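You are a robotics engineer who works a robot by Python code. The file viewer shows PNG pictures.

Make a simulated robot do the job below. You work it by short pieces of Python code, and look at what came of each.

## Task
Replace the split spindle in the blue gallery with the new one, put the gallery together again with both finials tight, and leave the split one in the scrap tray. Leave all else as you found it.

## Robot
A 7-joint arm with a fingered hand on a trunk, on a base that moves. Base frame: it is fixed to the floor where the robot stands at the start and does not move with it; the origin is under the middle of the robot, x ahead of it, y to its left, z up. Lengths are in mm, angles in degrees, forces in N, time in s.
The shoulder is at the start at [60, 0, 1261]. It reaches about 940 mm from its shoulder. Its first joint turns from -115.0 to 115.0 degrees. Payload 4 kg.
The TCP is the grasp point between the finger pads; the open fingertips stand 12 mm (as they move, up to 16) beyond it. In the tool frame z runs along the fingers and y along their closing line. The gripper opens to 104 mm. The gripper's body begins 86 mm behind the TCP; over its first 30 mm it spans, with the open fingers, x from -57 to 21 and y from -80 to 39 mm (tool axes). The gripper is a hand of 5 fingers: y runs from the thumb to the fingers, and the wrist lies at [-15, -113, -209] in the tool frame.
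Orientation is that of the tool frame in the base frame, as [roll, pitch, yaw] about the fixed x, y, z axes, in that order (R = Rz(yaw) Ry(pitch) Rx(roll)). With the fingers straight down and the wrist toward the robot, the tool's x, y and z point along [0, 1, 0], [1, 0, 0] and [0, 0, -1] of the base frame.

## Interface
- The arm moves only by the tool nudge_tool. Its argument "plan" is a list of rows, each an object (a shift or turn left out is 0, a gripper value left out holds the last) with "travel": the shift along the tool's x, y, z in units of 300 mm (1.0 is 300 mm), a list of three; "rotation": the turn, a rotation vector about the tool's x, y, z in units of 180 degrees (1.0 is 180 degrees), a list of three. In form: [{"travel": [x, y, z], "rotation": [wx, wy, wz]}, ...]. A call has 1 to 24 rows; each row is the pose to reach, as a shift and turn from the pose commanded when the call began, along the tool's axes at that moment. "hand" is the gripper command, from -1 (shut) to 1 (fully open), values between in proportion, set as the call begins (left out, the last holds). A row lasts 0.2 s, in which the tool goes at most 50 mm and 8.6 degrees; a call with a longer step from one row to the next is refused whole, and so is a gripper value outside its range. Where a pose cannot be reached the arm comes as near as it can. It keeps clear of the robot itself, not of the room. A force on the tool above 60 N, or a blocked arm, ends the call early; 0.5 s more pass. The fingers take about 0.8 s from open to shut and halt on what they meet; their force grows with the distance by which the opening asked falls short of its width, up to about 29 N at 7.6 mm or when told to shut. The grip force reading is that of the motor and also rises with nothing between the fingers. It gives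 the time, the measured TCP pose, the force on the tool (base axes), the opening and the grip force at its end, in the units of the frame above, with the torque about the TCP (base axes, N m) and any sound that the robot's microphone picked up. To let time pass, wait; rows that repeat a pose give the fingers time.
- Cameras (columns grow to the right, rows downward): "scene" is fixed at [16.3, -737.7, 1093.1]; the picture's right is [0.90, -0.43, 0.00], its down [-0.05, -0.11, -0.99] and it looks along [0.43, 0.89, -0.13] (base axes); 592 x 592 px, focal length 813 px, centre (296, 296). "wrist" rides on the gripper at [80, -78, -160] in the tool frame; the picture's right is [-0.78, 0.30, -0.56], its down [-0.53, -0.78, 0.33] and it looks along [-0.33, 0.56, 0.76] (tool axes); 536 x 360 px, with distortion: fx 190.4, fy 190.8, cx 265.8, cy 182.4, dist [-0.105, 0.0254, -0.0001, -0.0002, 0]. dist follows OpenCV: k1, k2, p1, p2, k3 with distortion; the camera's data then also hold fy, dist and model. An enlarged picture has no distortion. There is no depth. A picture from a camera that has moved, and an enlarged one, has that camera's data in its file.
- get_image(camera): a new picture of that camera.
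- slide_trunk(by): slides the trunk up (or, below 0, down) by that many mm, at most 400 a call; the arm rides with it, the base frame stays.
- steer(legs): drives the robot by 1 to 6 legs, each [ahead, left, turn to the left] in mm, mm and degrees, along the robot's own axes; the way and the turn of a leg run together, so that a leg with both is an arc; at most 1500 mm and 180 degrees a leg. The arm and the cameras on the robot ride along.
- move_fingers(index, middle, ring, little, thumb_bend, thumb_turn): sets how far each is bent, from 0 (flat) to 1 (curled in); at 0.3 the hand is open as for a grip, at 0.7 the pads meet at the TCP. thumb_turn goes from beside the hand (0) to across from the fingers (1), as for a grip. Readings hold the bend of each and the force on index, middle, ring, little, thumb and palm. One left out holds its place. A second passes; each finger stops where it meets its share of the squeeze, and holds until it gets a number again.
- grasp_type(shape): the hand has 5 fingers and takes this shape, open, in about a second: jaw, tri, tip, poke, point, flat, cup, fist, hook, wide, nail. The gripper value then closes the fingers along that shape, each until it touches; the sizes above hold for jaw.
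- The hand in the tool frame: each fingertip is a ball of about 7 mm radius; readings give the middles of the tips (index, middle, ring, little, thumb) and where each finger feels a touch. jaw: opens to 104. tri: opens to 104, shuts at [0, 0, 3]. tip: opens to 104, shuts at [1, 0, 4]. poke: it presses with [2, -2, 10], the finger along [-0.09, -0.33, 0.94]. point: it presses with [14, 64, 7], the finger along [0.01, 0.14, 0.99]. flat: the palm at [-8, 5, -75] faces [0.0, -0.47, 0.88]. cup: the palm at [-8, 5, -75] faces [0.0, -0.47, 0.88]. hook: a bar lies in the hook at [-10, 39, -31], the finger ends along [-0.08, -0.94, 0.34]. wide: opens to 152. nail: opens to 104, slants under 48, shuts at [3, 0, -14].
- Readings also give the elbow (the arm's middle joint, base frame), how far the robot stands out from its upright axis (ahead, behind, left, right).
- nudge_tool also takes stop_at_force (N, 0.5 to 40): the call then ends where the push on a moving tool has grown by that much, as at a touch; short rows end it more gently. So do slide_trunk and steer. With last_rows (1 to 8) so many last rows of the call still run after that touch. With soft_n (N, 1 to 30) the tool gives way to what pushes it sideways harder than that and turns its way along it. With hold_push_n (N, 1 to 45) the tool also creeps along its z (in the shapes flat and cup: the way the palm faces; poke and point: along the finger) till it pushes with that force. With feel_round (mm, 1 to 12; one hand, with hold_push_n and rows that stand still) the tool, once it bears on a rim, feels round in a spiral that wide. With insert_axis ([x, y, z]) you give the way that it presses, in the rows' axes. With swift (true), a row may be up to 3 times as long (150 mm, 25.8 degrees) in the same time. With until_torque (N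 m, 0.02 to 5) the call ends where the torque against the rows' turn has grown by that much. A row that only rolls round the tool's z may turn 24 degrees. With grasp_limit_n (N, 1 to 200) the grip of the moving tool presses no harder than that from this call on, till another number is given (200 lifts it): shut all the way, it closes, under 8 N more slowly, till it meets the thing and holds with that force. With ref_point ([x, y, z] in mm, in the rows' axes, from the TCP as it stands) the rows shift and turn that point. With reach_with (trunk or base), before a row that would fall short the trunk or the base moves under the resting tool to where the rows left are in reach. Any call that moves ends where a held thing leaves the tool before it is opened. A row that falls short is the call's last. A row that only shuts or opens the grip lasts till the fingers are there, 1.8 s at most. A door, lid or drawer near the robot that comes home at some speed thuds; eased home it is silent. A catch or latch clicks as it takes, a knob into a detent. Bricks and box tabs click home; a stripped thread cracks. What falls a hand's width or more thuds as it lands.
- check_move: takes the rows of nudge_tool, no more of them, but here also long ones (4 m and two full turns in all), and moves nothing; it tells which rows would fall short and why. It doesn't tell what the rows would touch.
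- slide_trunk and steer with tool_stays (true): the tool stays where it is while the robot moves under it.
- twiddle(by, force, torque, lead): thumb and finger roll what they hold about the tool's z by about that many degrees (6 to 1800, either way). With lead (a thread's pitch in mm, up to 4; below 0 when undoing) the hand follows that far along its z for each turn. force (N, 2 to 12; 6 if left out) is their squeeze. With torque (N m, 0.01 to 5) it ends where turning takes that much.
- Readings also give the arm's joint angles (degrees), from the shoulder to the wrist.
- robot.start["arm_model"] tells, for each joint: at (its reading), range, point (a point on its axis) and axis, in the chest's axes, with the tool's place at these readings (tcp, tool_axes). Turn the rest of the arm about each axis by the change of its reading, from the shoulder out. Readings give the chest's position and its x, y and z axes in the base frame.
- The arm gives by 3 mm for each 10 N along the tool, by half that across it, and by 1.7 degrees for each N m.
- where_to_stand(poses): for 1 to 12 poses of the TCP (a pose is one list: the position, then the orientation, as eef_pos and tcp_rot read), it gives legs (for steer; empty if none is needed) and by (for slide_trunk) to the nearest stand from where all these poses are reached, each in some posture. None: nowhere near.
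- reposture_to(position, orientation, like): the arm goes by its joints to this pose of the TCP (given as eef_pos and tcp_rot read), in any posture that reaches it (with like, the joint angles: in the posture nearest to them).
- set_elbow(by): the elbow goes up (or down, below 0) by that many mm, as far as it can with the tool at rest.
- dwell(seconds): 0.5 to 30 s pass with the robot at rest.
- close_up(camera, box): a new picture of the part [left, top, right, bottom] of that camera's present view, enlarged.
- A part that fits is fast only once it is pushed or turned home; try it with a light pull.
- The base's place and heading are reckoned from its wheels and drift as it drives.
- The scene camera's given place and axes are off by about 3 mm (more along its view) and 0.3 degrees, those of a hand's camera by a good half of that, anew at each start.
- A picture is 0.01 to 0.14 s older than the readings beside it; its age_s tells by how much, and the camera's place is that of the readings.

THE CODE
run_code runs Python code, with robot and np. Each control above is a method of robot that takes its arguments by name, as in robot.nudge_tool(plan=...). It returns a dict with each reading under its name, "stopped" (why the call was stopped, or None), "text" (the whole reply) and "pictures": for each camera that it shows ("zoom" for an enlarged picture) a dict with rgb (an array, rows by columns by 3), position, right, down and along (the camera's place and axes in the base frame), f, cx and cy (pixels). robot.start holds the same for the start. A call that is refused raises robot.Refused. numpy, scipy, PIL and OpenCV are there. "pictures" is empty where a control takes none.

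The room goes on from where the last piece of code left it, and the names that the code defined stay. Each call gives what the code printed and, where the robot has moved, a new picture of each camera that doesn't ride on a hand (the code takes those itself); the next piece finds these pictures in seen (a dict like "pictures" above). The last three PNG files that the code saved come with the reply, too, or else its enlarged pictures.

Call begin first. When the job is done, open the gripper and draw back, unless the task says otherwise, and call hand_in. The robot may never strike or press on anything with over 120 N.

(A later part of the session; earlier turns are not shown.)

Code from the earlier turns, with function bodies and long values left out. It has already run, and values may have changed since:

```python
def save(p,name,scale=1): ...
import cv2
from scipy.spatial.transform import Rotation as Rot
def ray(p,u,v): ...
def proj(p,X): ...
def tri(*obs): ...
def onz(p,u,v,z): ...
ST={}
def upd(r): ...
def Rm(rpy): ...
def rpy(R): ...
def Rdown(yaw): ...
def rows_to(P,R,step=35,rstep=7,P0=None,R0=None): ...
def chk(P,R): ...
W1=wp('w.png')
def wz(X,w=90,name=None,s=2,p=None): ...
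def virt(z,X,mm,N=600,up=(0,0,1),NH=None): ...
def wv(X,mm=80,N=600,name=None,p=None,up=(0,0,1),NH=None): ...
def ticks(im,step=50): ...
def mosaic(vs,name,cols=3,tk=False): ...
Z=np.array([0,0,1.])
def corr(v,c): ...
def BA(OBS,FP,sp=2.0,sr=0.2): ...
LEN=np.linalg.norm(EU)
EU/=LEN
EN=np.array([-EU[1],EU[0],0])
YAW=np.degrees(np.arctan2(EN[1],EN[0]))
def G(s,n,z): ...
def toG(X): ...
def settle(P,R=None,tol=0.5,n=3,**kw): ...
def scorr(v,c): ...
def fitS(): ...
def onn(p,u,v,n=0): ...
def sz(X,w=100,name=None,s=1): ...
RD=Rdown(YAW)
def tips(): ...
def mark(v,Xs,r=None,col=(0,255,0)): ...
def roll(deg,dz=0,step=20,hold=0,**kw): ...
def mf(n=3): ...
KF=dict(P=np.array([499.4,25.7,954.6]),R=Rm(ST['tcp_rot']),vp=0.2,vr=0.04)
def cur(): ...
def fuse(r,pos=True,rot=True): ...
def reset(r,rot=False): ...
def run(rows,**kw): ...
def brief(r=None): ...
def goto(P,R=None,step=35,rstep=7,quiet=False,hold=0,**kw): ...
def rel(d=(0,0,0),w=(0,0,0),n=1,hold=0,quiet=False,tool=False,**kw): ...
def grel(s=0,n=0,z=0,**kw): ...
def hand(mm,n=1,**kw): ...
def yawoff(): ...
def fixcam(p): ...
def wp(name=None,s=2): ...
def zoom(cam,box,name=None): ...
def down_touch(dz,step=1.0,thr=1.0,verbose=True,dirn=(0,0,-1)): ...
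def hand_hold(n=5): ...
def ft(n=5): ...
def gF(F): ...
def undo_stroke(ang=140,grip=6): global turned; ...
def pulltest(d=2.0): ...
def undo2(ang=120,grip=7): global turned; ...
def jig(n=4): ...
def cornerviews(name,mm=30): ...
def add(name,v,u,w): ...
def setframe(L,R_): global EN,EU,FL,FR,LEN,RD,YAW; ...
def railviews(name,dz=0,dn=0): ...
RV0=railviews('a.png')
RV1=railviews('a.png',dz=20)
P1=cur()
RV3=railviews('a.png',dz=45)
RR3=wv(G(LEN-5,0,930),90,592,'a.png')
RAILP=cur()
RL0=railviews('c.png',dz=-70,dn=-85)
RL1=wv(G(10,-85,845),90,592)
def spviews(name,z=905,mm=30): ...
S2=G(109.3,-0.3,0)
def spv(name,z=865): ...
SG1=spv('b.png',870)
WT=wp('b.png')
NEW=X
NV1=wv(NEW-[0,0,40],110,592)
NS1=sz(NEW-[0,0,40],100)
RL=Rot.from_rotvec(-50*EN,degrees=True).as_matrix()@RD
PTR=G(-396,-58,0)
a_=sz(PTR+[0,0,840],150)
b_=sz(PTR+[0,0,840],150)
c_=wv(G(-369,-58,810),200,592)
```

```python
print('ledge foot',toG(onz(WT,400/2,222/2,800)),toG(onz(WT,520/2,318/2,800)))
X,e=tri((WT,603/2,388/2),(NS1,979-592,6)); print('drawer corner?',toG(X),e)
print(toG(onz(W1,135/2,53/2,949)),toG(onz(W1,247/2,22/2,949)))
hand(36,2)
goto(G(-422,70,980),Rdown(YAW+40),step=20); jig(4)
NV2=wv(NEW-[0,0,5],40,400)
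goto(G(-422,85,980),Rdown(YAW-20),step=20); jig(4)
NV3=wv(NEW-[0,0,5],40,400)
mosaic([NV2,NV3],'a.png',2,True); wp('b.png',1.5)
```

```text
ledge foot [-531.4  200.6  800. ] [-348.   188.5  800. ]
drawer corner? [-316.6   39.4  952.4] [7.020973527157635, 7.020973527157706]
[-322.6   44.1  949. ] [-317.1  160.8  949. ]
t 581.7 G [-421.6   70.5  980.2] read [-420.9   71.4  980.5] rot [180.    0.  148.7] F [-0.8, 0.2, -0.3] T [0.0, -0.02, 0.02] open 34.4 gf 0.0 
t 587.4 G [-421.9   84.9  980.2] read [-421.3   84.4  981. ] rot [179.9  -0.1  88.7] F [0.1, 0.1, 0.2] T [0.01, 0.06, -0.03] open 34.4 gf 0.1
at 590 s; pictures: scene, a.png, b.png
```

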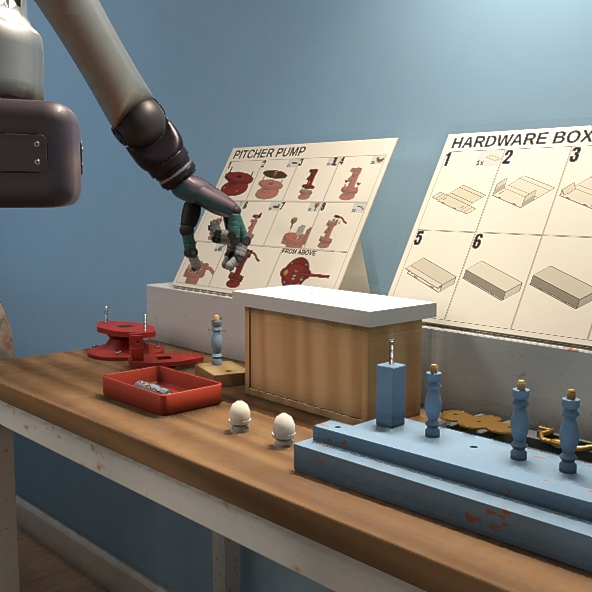

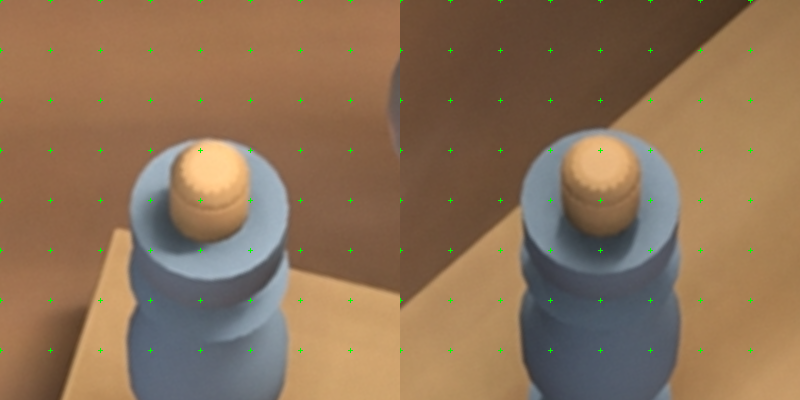

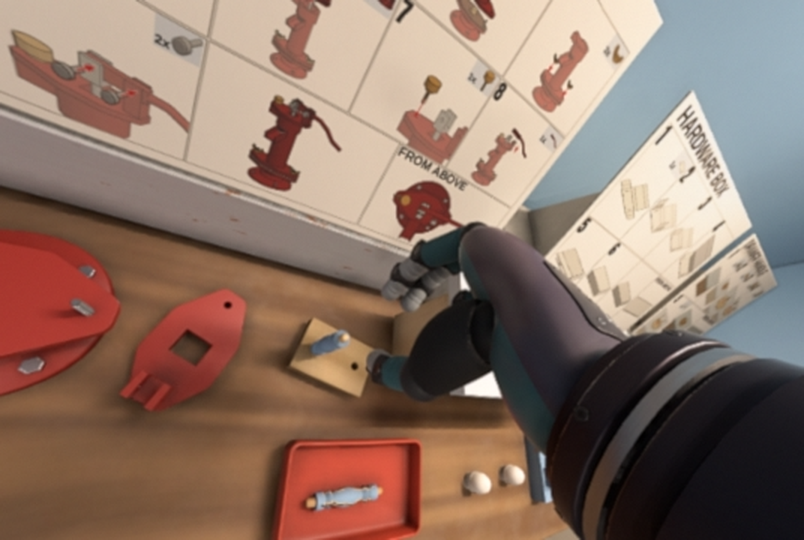

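```python
X,e=tri((NV2,209.5,209),(NV3,201,201),(NV1,302,185)); print('shoulder',toG(X),e); NSH=X
goto(NSH*[1,1,0]+[0,0,940],RD,step=15); jig(4)
goto(NSH+[0,0,-0.8],RD,step=8,hold=2)
a_=sz(NSH-[0,0,15],90); b_=wv(NSH-[0,0,6],80,592)
mosaic([a_,b_],'a.png',2)
```

```text
shoulder [-420.7   89.6  887.4] [0.09285411449485031, 0.05182755970660243, 0.07090101861683636]
t 591.4 G [-420.9   89.4  940. ] read [-422.1   88.   940.3] rot [-180.     0.   108.7] F [-0.8, -0.2, 0.0] T [-0.02, -0.03, -0.01] open 34.4 gf 0.1 
t 596.1 G [-420.7   89.4  886.5] read [-421.3   88.   886.4] rot [-180.    -0.   108.7] F [0.17, 0.43, 0.17] T [0.01, 0.0, -0.02] open 34.4 gf 0.1
at 596 s; pictures: scene, a.png
```

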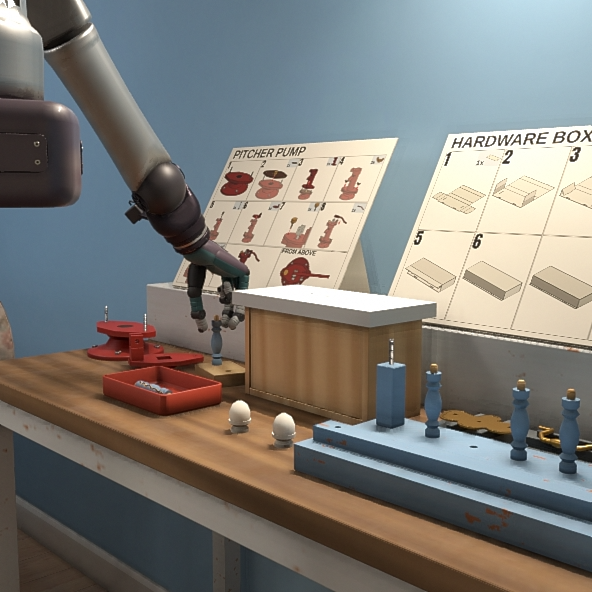

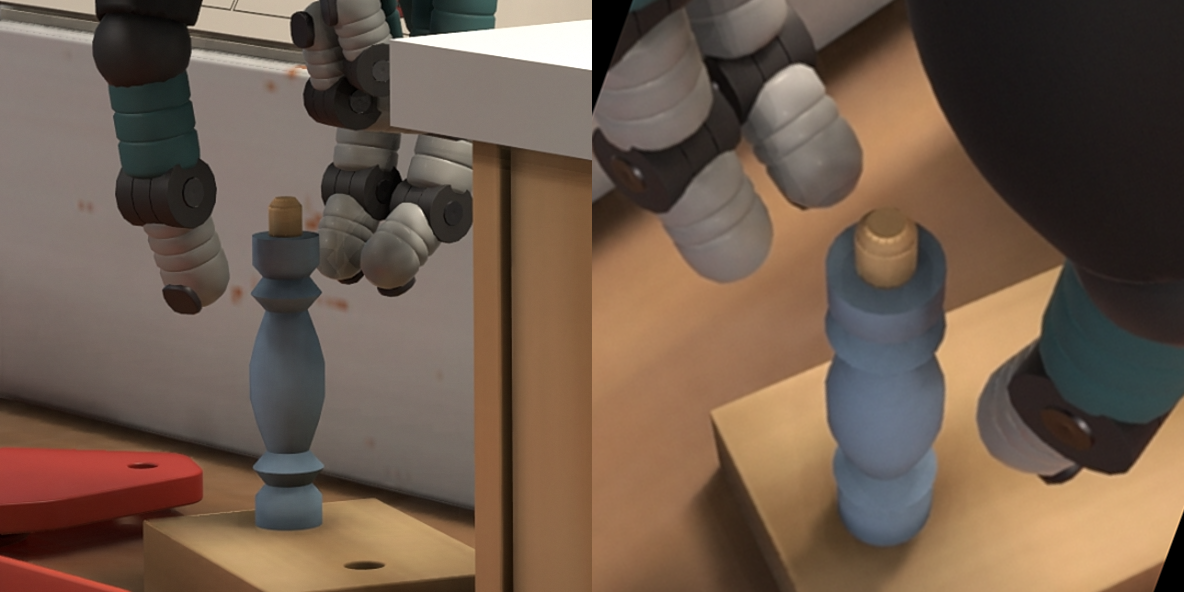

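```python
rel((0,0,1.2),quiet=True)
F0,T0=ft(3)
r=hand(0,3,grasp_limit_n=8); print(r['fingertips'],r['touch'],r['opening'],r['finger forces'])
F,T=ft(3); print(gF(F-F0))
NP0=cur()
a_=sz(NSH-[0,0,30],90); b_=wv(NSH-[0,0,30],80,592)
for i in range(7):
    r=rel((0,0,2.5),hold=3,quiet=True); F=gF(np.array(r['mean force'])-F0); print(toG(KF['P']),F,r['opening'])
    if F[2]<-3: break
c_=sz(NSH-[0,0,25],90); d_=wv(NSH-[0,0,25],80,592)
mosaic([a_,b_,c_,d_],'a.png',2)
```

```text
[[9.5, 8.2, 4.4], [-7.7, 8.8, 3.8], [-24.2, -6.7, -62.0], [-36.5, -8.3, -67.7], [-0.8, -15.0, 3.3]] [[6.2, 4.2, 3.8], [-6.4, 4.6, 4.3], None, None, [0.2, -9.3, 3.0]] 6.5 [4.2, 5.7, 0.1, 0.0, 8.3, 0.0]
[ 0.1  0.3 -0. ]
[-420.7   89.5  890.1] [ 0.2 -0.   0.2] 5.6
[-420.8   89.5  892.5] [0.2 0.  0.3] 5.6
[-420.9   89.5  894.9] [0.2 0.2 0.1] 6.0
[-420.8   89.6  897.4] [-0.1  0.1  0.1] 6.3
[-420.8   89.5  899.8] [-0.1  0.1 -0.1] 6.3
[-420.8   89.4  902.4] [ 0.4  0.2 -0.2] 6.3
[-420.9   89.5  905. ] [ 0.3 -0.  -0.5] 6.3
at 609 s; pictures: scene, a.png
```

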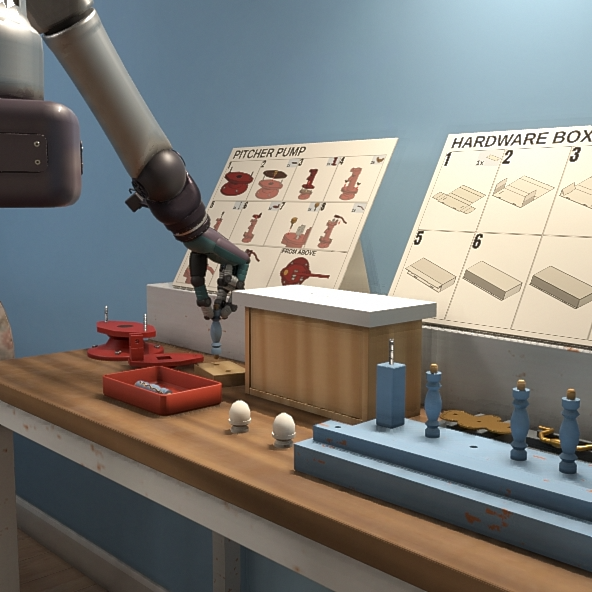

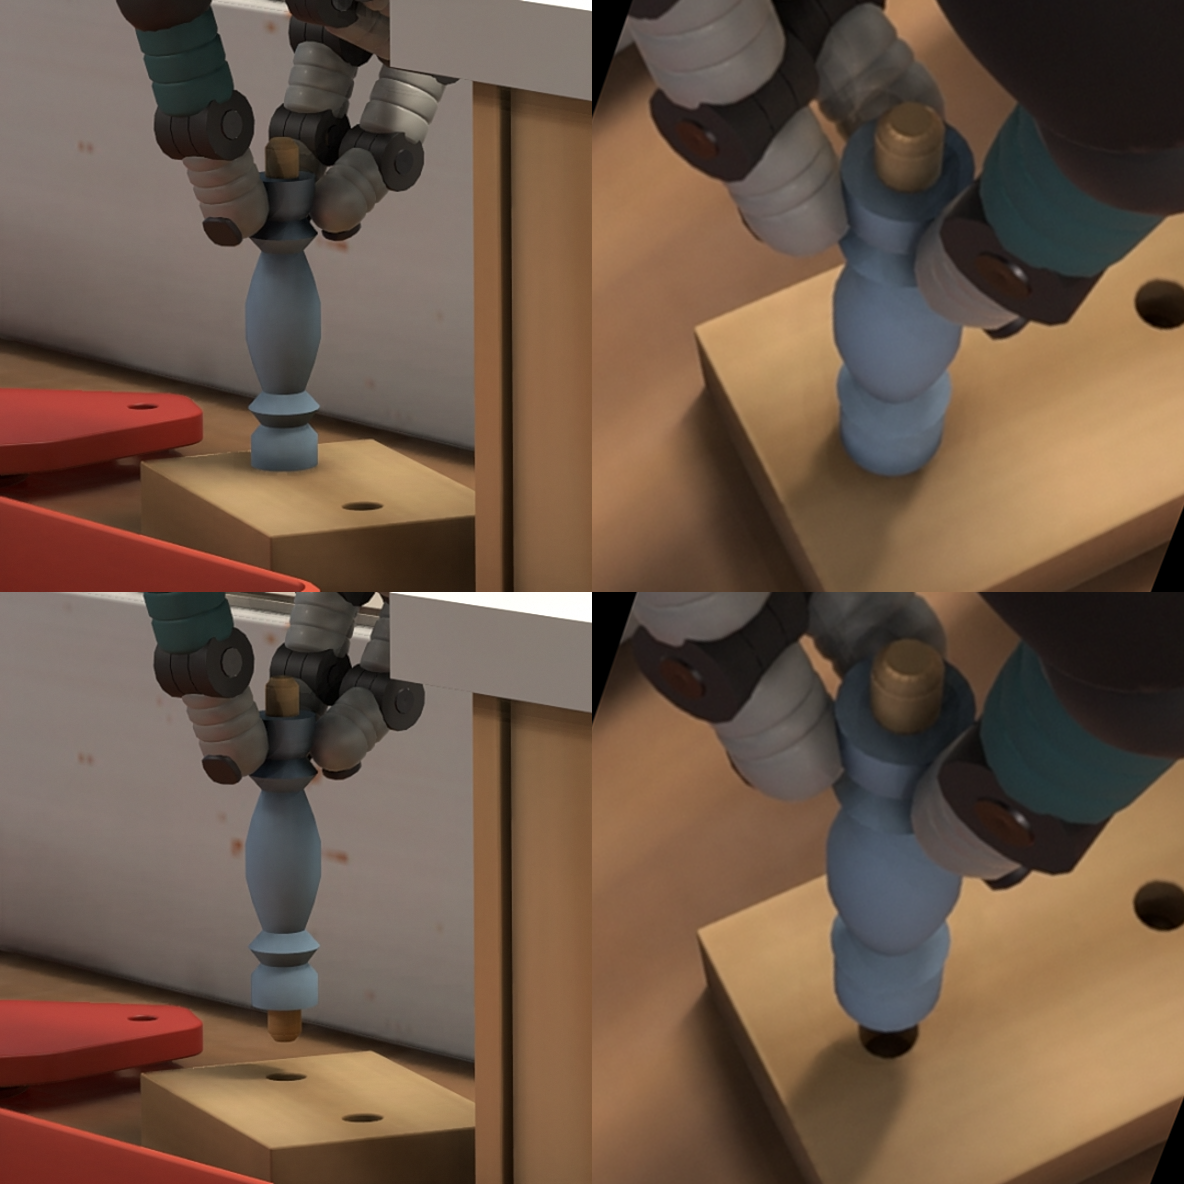

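```python
goto(G(-421,80,1040),RD,step=15,quiet=True)
goto(G(-421,-40,1040),RD,step=20,quiet=True)
goto(G(109,-40,1040),RD,step=25,quiet=True)
goto(G(109.2,1.5,1000),RD,step=15,quiet=True)
goto(G(109.2,1.5,925),RD,step=12); jig(4)
goto(G(109.2,1.5,910),RD,step=6,hold=2)
def spv(name,z=865):
    a_=sz(S2+[0,0,z],110); b_=wv(S2+[0,0,z],70,592)
    mosaic([a_,b_],name,2,True); return a_,b_
a_,b_=spv('a.png',865)
```

```text
t 621.2 G [109.5   1.8 924.8] read [110.1   2.3 924.4] rot [-180.     0.   108.7] F [0.0, -1.0, -0.6] T [0.0, 0.02, -0.02] open 6.4 gf 8.2 
t 624.9 G [109.2   1.4 910.2] read [109.6   0.6 911.3] rot [180.   -0.1 108.7] F [0.29, -0.2, -0.54] T [0.0, -0.01, 0.0] open 6.4 gf 8.0
at 625 s; pictures: scene, a.png
```

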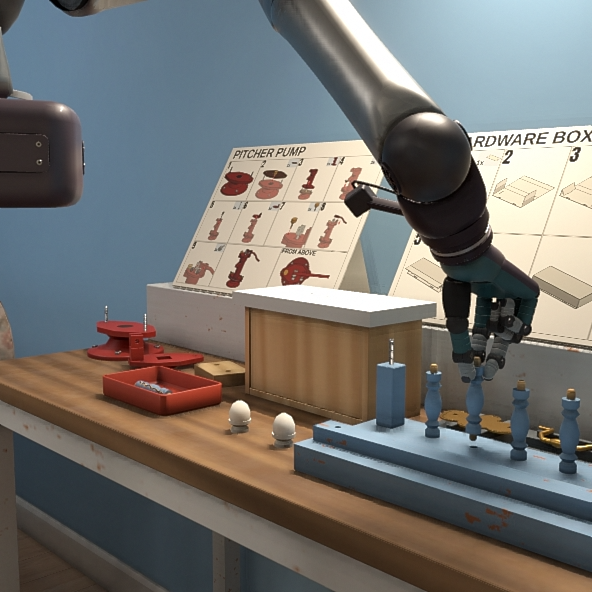

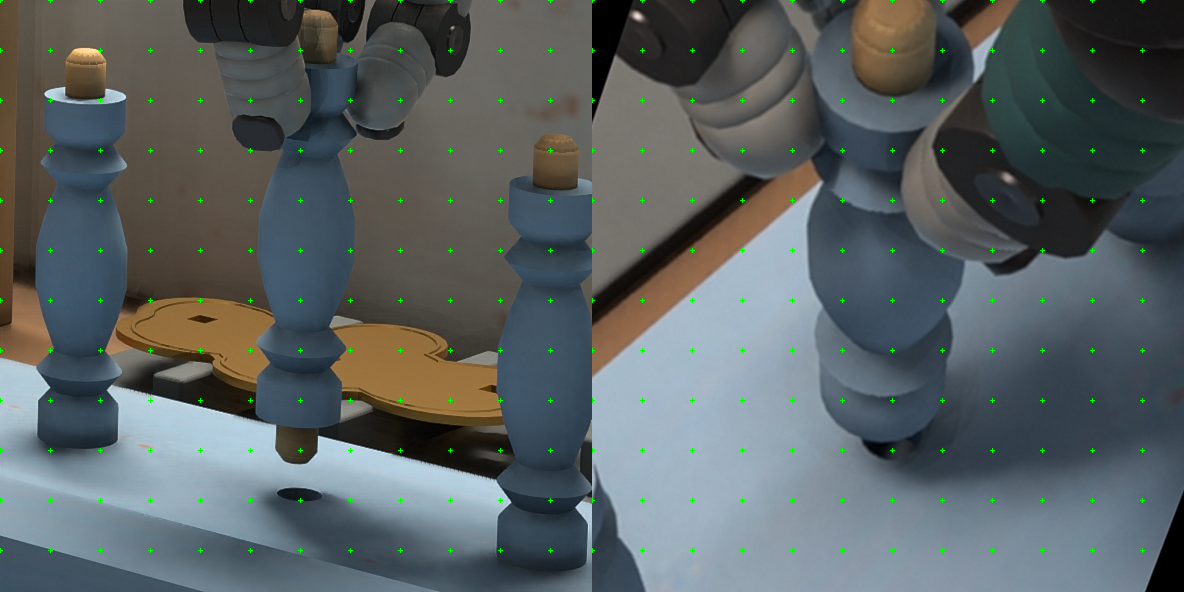

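```python
def axis_xy(obs,z):
    # each obs: picture, column, row; intersect the vertical planes of the rays
    A=[];b=[]
    for p,u,v in obs:
        o,d=ray(p,u,v); nrm=np.array([d[1],-d[0]]); nrm/=np.linalg.norm(nrm); A.append(nrm); b.append(nrm@o[:2])
    xy=np.linalg.lstsq(np.array(A),np.array(b),rcond=None)[0]; return toG([xy[0],xy[1],z])
so=axis_xy([(a_,299.5,494),(b_,890-592,436)],827); print('socket',so)
ft_=axis_xy([(a_,298.3,415),(b_,881-592,392)],841); print('foot',ft_)
tp=axis_xy([(a_,319,45),(b_,894-592,45)],912); print('top',tp)
print('ref socket from earlier',axis_xy([(SG1[0],294,497),(SG1[1],888.5-592,436)],827))
```

```text
socket [110.4   0.4 827. ]
foot [109.3   1.  841. ]
top [111.3   0.9 912. ]
ref socket from earlier [110.3   0.6 827. ]
at 625 s; pictures: none, as the robot has not moved
```

```python
rel(-0.8*EU-0.5*EN-3*Z,w=-1.6*EN,hold=3)
a_,b_=spv('a.png',865)
```

```text
t 625.8 G [108.3   0.8 907.1] read [107.4   0.4 907. ] rot [180.    1.5 108.7] F [0.33, -0.35, 0.02] T [0.02, 0.0, 0.0] open 6.3 gf 8.3
at 626 s; pictures: scene, a.png
```

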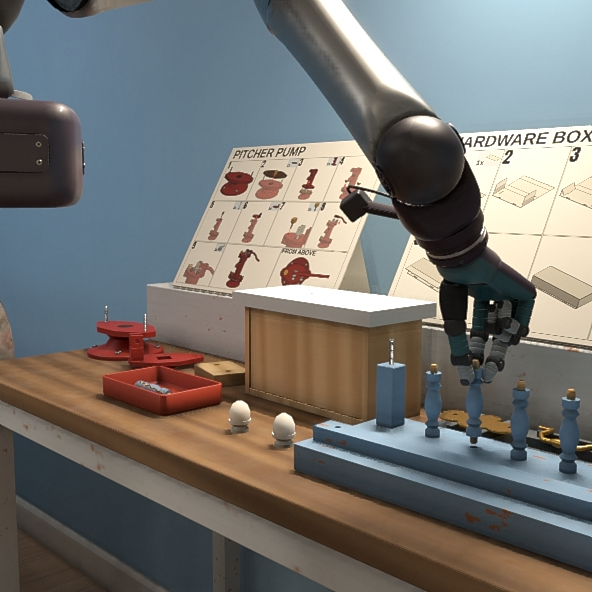

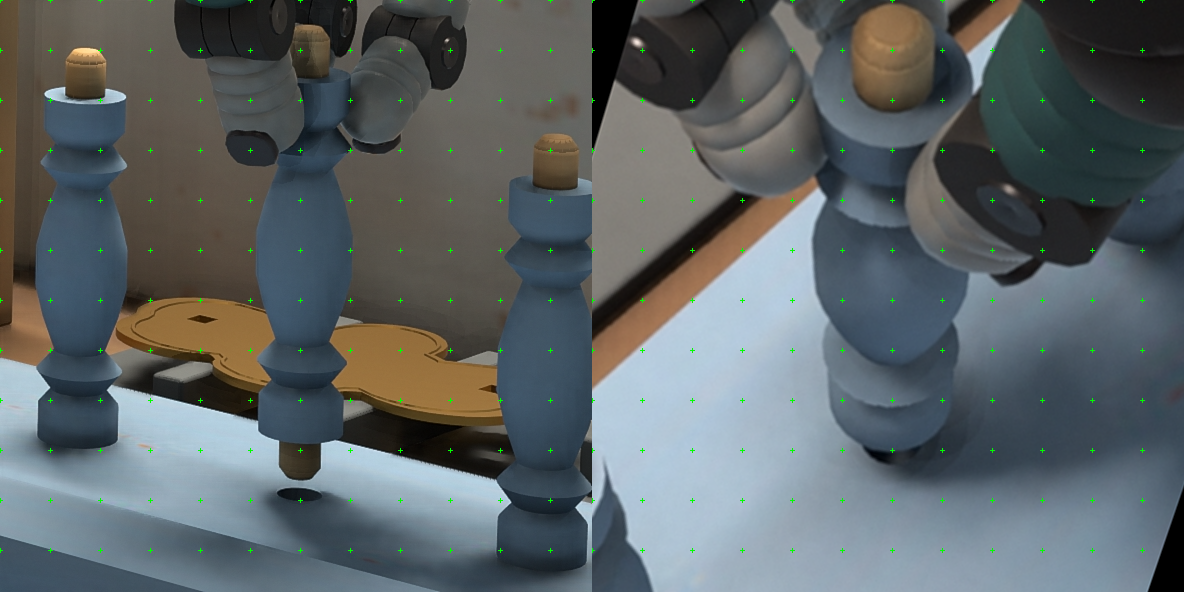

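```python
print(down_touch(16,1.2,2.0))
a_,b_=spv('a.png',865)
```

```text
[108.3   0.8 905.9] [-0.3, 0.42, -0.31]
[108.3   0.8 904.7] [0.3, 0.02, -0.06]
[108.3   0.8 903.5] [-0.01, 0.0, -0.01]
[108.3   0.8 902.3] [0.0, 0.07, 0.07]
[108.3   0.8 901.1] [-0.66, 0.38, -0.17]
[108.3   0.8 899.9] [0.06, -0.09, -0.06]
[108.3   0.8 898.7] [0.03, 0.36, -0.35]
[108.3   0.8 897.5] [0.25, 0.17, 0.16]
[108.3   0.8 896.3] [0.09, 0.27, 0.2]
[108.3   0.8 895.1] [0.13, 0.17, 0.21]
[108.3   0.8 893.9] [0.23, -0.02, 2.1]
True
at 637 s; pictures: scene, a.png
```

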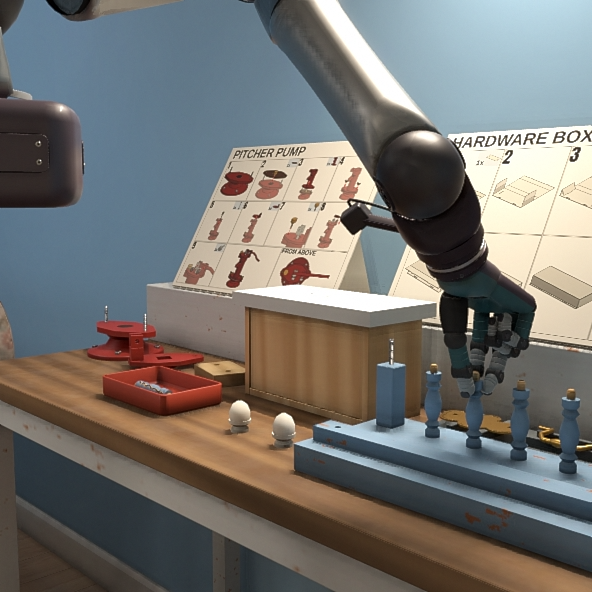

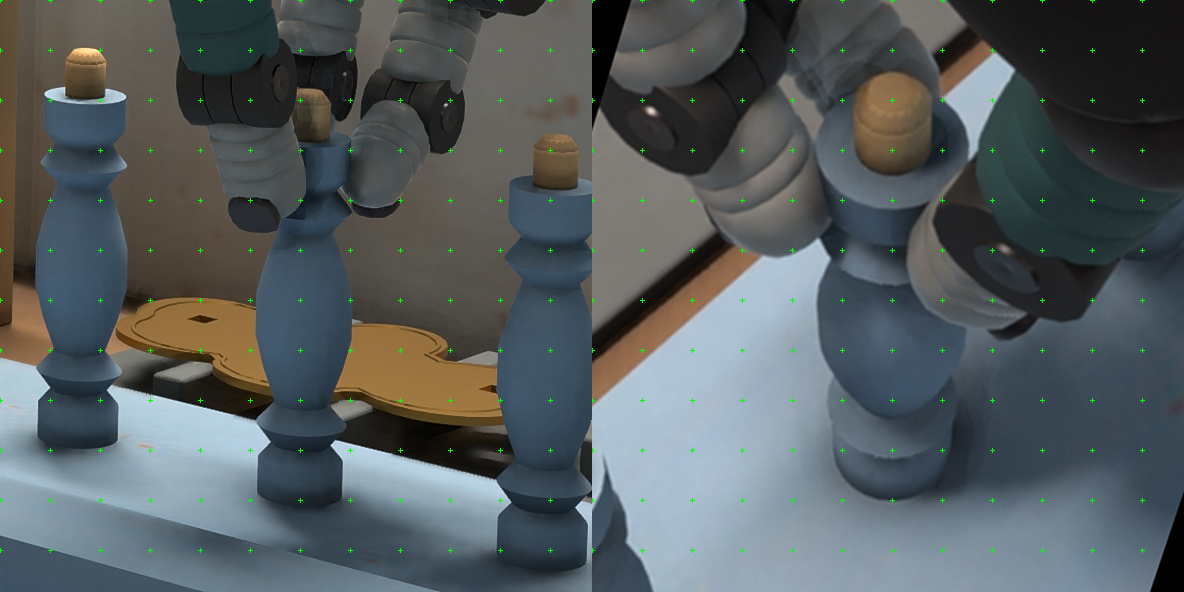

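```python
rel((0,0,0.6),quiet=True)
hand(18,2); hand(34,2)
goto(G(109,0,960),RD,step=12,quiet=True)
a_=sz(G(135,0,865),180)
hand(42,1)
goto(G(LEN/2,-85,960),RD,step=20,quiet=True)
goto(G(LEN/2,-85,870),RD,step=15,quiet=True); jig(4)
goto(RAILP[0]+[0,0,0.6],RAILP[1],step=8,hold=2)
b_=wv(G(10,-85,845),90,592)
mosaic([a_,b_,RL1],'a.png',3,True)
```

```text
t 651.0 G [162.  -85.2 840.8] read [162.5 -84.8 840. ] rot [-179.9    0.   108.7] F [0.2, -0.02, 0.0] T [-0.01, -0.01, -0.02] open 39.5 gf 0.1
at 651 s; pictures: scene, a.png
```

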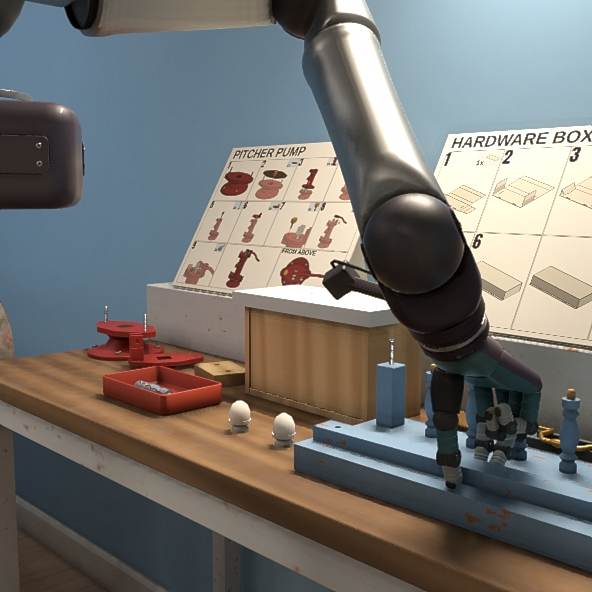

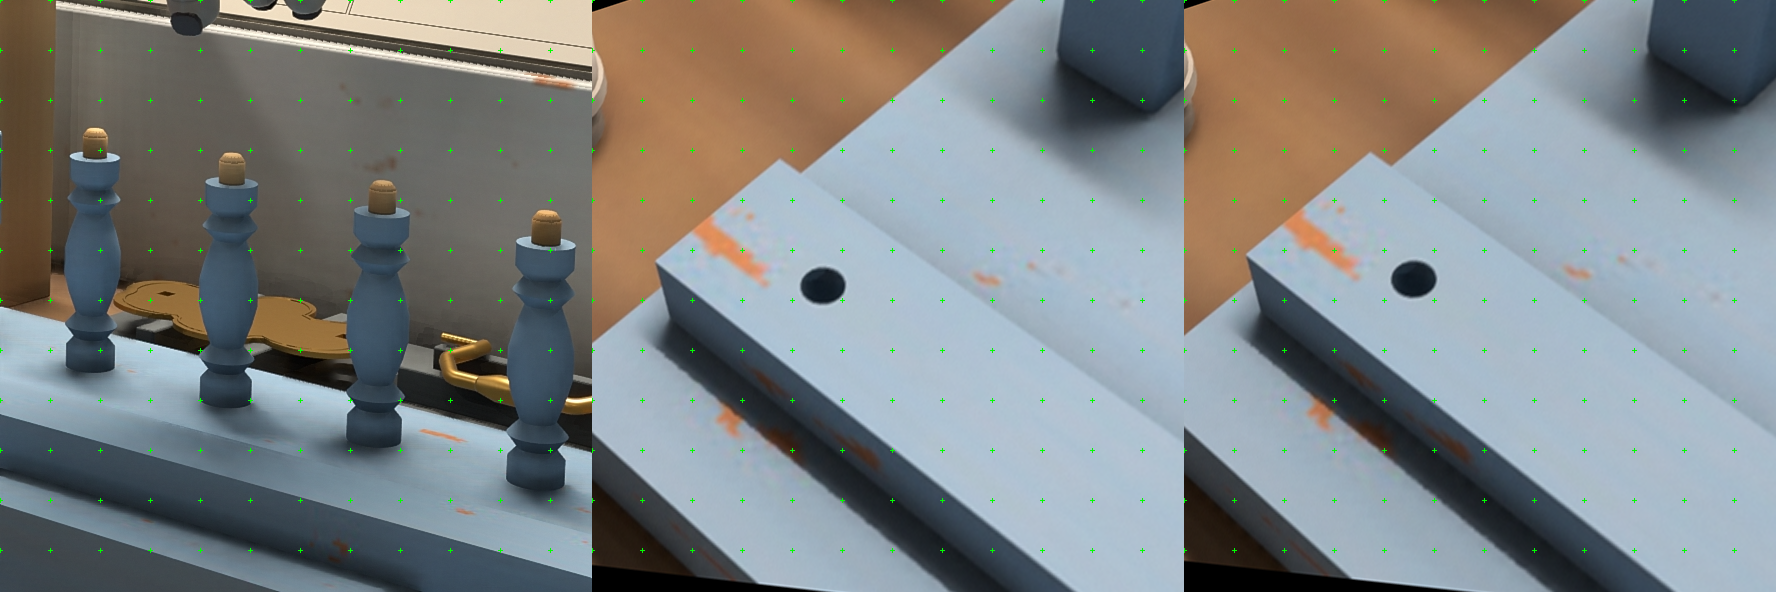

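```python
F0,T0=ft(4)
r=hand(0,3,grasp_limit_n=18); print(r['fingertips'],r['touch'],r['opening'],r['finger forces'])
rel((0,0,10),n=3,hold=2)
goto(G(LEN/2,-85,960),RD,step=12,quiet=True)
goto(G(LEN/2,-0.3,960),RD,step=10); jig(4)
goto(G(LEN/2,-0.3,947),RD,step=5,hold=4)
def rv(name,z=935):
    p=wp()
    a=wv(G(0,0,z-10),70,592,p=p); b=wv(G(LEN-8,0,z-15),70,592,p=p)
    c=sz(G(15,0,z-10),100); d=sz(G(205,0,z-15),110)
    mosaic([a,b,c,d],name,2,True); return a,b,c,d
V=rv('a.png',940)
```

```text
[[8.9, 17.6, 4.3], [-8.6, 18.6, 4.6], [-24.9, -7.4, -58.6], [-35.7, -7.9, -64.4], [-0.5, -20.3, 2.9]] [[9.0, 12.8, 3.9], [-10.2, 13.1, 5.3], None, None, [0.1, -15.2, 2.7]] 22.2 [7.1, 8.5, 0.0, 0.0, 15.6, 0.0]
t 656.2 G [162.1 -85.2 850.8] read [162.4 -85.3 851. ] rot [-179.9    0.   108.7] F [-0.4, 0.01, -1.1] T [0.0, -0.02, 0.01] open 21.7 gf 17.5 
t 661.0 G [161.6  -0.3 959.9] read [161.   -0.5 959.3] rot [-180.    -0.   108.7] F [-0.4, 0.2, 0.5] T [0.03, 0.0, 0.0] open 21.2 gf 18.3 
t 665.1 G [161.7  -0.2 947. ] read [161.8   0.2 946.8] rot [-180.    -0.   108.7] F [0.18, 0.28, -1.01] T [-0.02, 0.0, 0.0] open 21.2 gf 17.4
at 665 s; pictures: scene, a.png
```

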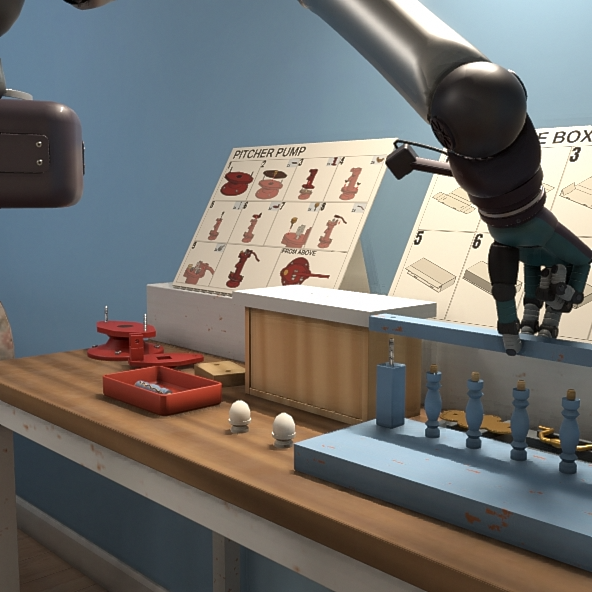

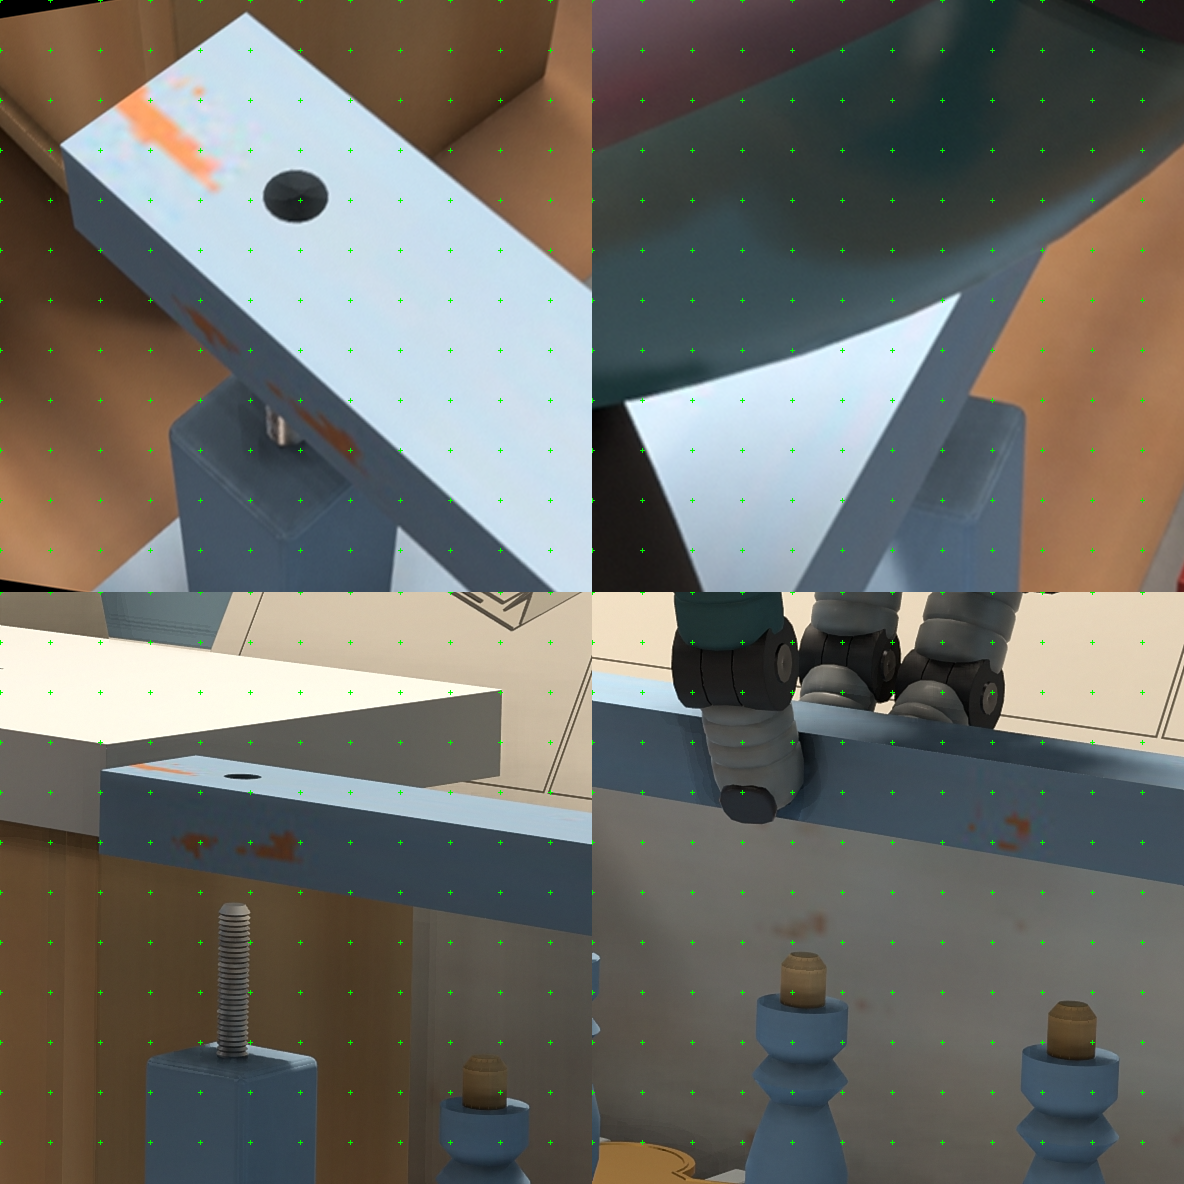

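```python
def edge_y(v,x,y0,w=10):
    g=np.asarray(v['rgb']).astype(float)[int(y0-w):int(y0+w+1),int(x)-3:int(x)+4].mean(1)
    d=np.linalg.norm(np.diff(g,axis=0),axis=1); i=d.argmax(); lo,hi=max(0,i-1),min(len(d),i+2)
    return int(y0-w)+0.5+(np.arange(lo,hi)*d[lo:hi]).sum()/d[lo:hi].sum()
def edge_x(v,x0,y,w=10):
    q=dict(v); q['rgb']=np.transpose(np.asarray(v['rgb']),(1,0,2)); return edge_y(q,y,x0,w)
a,b,c,d=V
hole=axis_xy([(a,295.5,196),(c,243,184.5)],950); stud=axis_xy([(a,283.5,432),(c,233,462)],897); studtip=axis_xy([(a,283.5,432),(c,235,313)],926)
print('hole',hole,'stud',stud,studtip); print('hole 3d',toG(tri((a,295.5,196),(c,243,184.5))[0]))
# seated reference: bottom front edge
c0,d0=RV0[2],RV0[3]
print('seated bottom edge',onn(c0,120,edge_y(c0,120,355),-14.5),onn(d0,570,edge_y(d0,570,339),-14.5))
print('now bottom edge',onn(c,130,edge_y(c,130,267),-14.5),onn(d,570,edge_y(d,570,289),-14.5))
for z in (948,949,950,951): print(z,toG(onz(b,edge_x(b,357,315),315,z)),toG(onz(b,edge_x(b,220,560),560,z)),toG(onz(b,edge_x(b,407,330),330,z-16)))
print('post corners',toG(onz(b,387,520,897)),toG(onz(b,432,412,897)))
print('ref: stud',toG(onz(RR3,320,445,897)),'corners',toG(onz(RR3,366,510,897)),toG(onz(RR3,405,424,897)))
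print('left corners',toG(onz(a,61,145,hole[2])),toG(onz(a,246,12,hole[2])),'hole',toG(onz(a,295.5,196,hole[2])),'edge',toG(onz(a,edge_x(a,535,570),570,hole[2])))
```

```text
hole [  6.  -6. 950.] stud [  8.   -9.9 897. ] [  7.3  -9.3 926. ]
hole 3d [  0.2   0.5 949.7]
seated bottom edge [-15.6 -14.5 896.1] [237.8 -14.5 897.3]
now bottom edge [-13.9 -14.5 934. ] [236.7 -14.5 933.1]
948 [285.1 -17.  948. ] [245.7 -16.4 948. ] [304.6 -17.2 932. ]
949 [283.8 -17.3 949. ] [244.7 -16.8 949. ] [303.4 -17.6 933. ]
950 [282.5 -17.7 950. ] [243.7 -17.2 950. ] [302.1 -17.9 934. ]
951 [281.3 -18.1 951. ] [242.7 -17.6 951. ] [300.8 -18.3 935. ]
post corners [311.3 -13.2 897. ] [333.1 -12.4 897. ]
ref: stud [322.7  -2.7 897. ] corners [310.4 -14.3 897. ] [332.1 -14.3 897. ]
left corners [-23.3 -13.7 950. ] [-23.1  14.4 950. ] hole [ -0.1   0.  950. ] edge [ 47.1 -14.7 950. ]
at 665 s; pictures: none, as the robot has not moved
```

```python
print('stud',toG(onz(a,283.5,430.7,897)),'post corners',toG(onz(a,168,431,896.5)),toG(onz(a,290,541,896.5)))
print('hole',toG(onz(a,295.5,196,950.8)))
# reference while the stud was inside the hole (lifted 27 mm)
a1=RV1[0]; print('ref hole',toG(onz(a1,239,251,940.3)),'corners',toG(onz(a1,162,392,896.5)),toG(onz(a1,258,468,896.5)),toG(KF['P']),toG(P1[0]))
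a0=RV0[0]; print('seated hole',toG(onz(a0,241,274,913.1)),'stud tip',toG(onz(a0,241,223,926)))
```

```text
stud [ -1.   -1.3 897. ] post corners [-12.  -12.3 896.5] [ 11.  -11.8 896.5]
hole [  0.3  -0.4 950.8]
ref hole [  0.5  -2.3 940.3] corners [-11.1 -12.4 896.5] [ 11.9 -11.9 896.5] [161.7  -0.2 947. ] [161.8  -0.3 937.5]
seated hole [ -0.   -1.7 913.1] stud tip [  0.3  -1.3 926. ]
at 665 s; pictures: none, as the robot has not moved
```

```python
rel(-0.9*EU+0.68*EN-4*Z,w=0.665*Z-0.85*EN,n=2,hold=4)
V=rv('a.png',940)
```

```text
t 666.4 G [160.8   0.4 942.9] read [161.1   0.4 941.7] rot [-180.     0.9  109.4] F [0.17, -0.02, -0.94] T [-0.04, -0.01, -0.02] open 21.0 gf 18.2
at 666 s; pictures: scene, a.png
```

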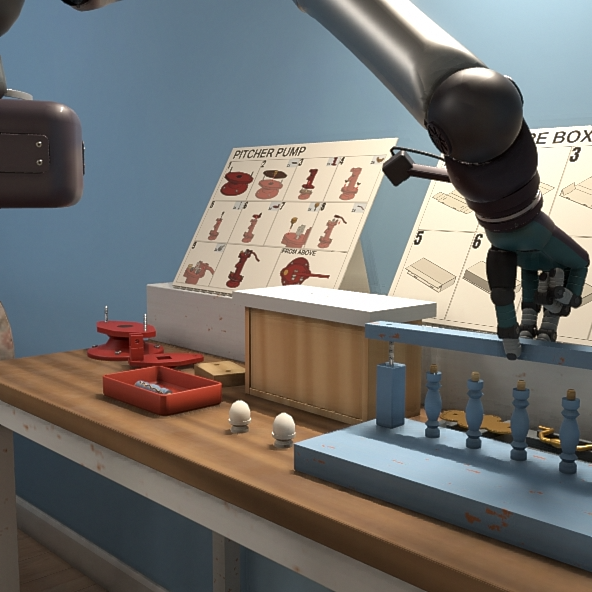

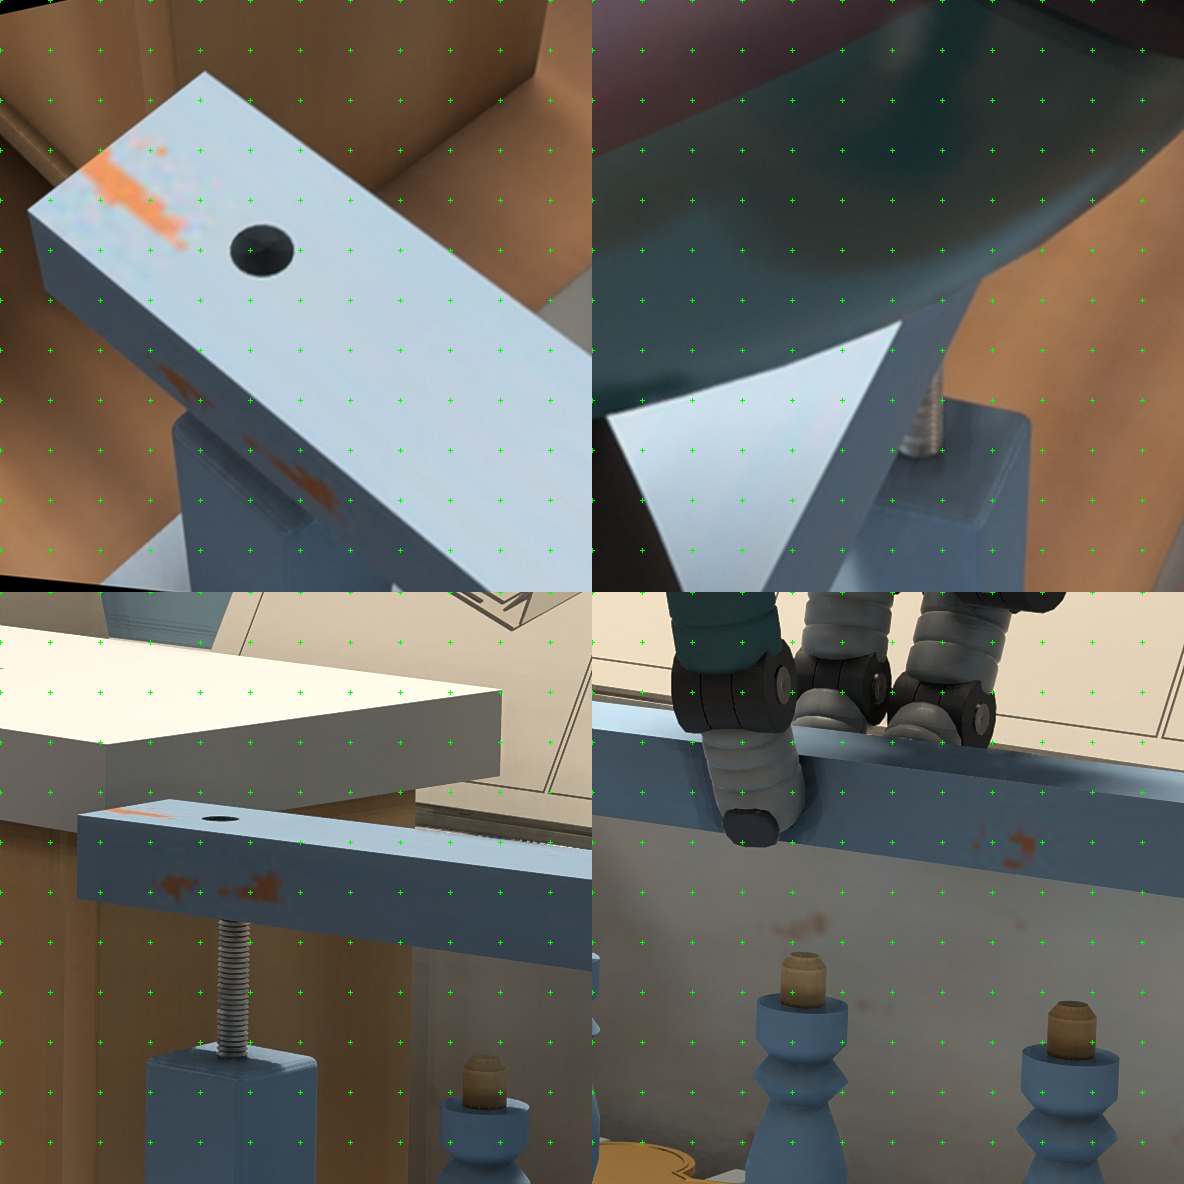

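```python
def tooldir(v,u,w):
    o,dd=ray(v,u,w); P,R=v['tcp']; return R.T@(o-P),R.T@dd
def intool(v,u,w,zt):
    o,dd=tooldir(v,u,w); return o+dd*(zt-o[2])/dd[2]
print('before',intool(a,295.5,196,-3),intool(b,edge_x(b,357,315),315,-3))
a,b,c,d=V
print('now',intool(a,262,250.5,-3),intool(b,edge_x(b,298,345),345,-3))
print('seated',intool(RV0[0],241,274,-3),'lifted',intool(RV1[0],239,251,-3),'free',intool(RV3[0],231.5,266,-3),'laid',intool(RL0[0],230,282,-3))
print('hole 3d',toG(tri((a,262,250.5),(c,220.5,227))[0]))
print('now bottom edge',onn(c,130,edge_y(c,130,312),-17),onn(d,570,edge_y(d,570,303),-13.5))
print('stud R',toG(onz(b,330,447,897)),'post corners',toG(onz(b,390,527,897)),toG(onz(b,438,418,897)))
for z in (945,946,947): print(z,toG(onz(b,edge_x(b,298,345),345,z)),toG(onz(b,edge_x(b,188,560),560,z)))
print('left post',toG(onz(a,170,428,896.5)))
print(ST['fingertips'],ST['finger forces'])
```

```text
before [161.8   0.3  -3. ] [-120.8  -17.5   -3. ]
now [161.6  -3.1  -3. ] [-116.5  -14.9   -3. ]
seated [161.5  -1.7  -3. ] lifted [161.   -2.2  -3. ] free [161.1  -3.7  -3. ] laid [162.1  -3.7  -3. ]
hole 3d [ -1.3  -3.7 941.9]
now bottom edge [-11.6 -17.  925.6] [236.3 -13.5 930.7]
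stud R [322.8  -2.  897. ] post corners [310.4 -13.8 897. ] [332.9 -13.3 897. ]
945 [280.8 -11.9 945. ] [246.2 -12.8 945. ]
946 [279.5 -12.4 946. ] [245.1 -13.3 946. ]
947 [278.3 -12.8 947. ] [244.1 -13.7 947. ]
left post [-12.5 -11.4 896.5]
[[7.7, 17.8, 4.0], [-9.0, 18.2, 3.8], [-25.6, -3.9, -65.8], [-36.3, -6.6, -70.4], [-1.8, -19.6, 3.2]] [7.7, 10.0, 0.0, 0.0, 17.6, 0.1]
at 666 s; pictures: none, as the robot has not moved
```

```python
def blob(v,u,w,R=45):
    g=np.asarray(v['rgb']).astype(float).mean(2); x0,y0=int(u-R),int(w-R); sub=g[max(0,y0):y0+2*R,max(0,x0):x0+2*R]
    th=(np.percentile(sub,70)+sub.min())/2
    n,lab,st,ce=cv2.connectedComponentsWithStats((sub<th).astype(np.uint8))
    ok=[i for i in range(1,n) if st[i,0]>0 and st[i,1]>0 and st[i,0]+st[i,2]<sub.shape[1] and st[i,1]+st[i,3]<sub.shape[0]]
    i=max(ok,key=lambda i:st[i,4]); return ce[i]+[max(0,x0),max(0,y0)]
rel((0,0,2.5),n=2,quiet=True)
rel(0.5*EU-0.4*EN,w=-1.2*Z,n=6,hold=4)
V=rv('a.png',940)
print(ST['fingertips'],ST['finger forces'])
```

```text
t 669.1 G [161.4   0.1 945.3] read [162.3  -0.5 944.1] rot [-180.     0.9  108.2] F [-0.04, -0.05, -1.35] T [0.02, 0.0, -0.03] open 21.0 gf 18.1 
[[7.7, 17.8, 4.0], [-9.0, 18.2, 3.8], [-25.6, -3.9, -65.8], [-36.3, -6.6, -70.4], [-1.8, -19.6, 3.2]] [7.8, 10.0, 0.0, 0.0, 17.6, 0.1]
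at 669 s; pictures: scene, a.png
```

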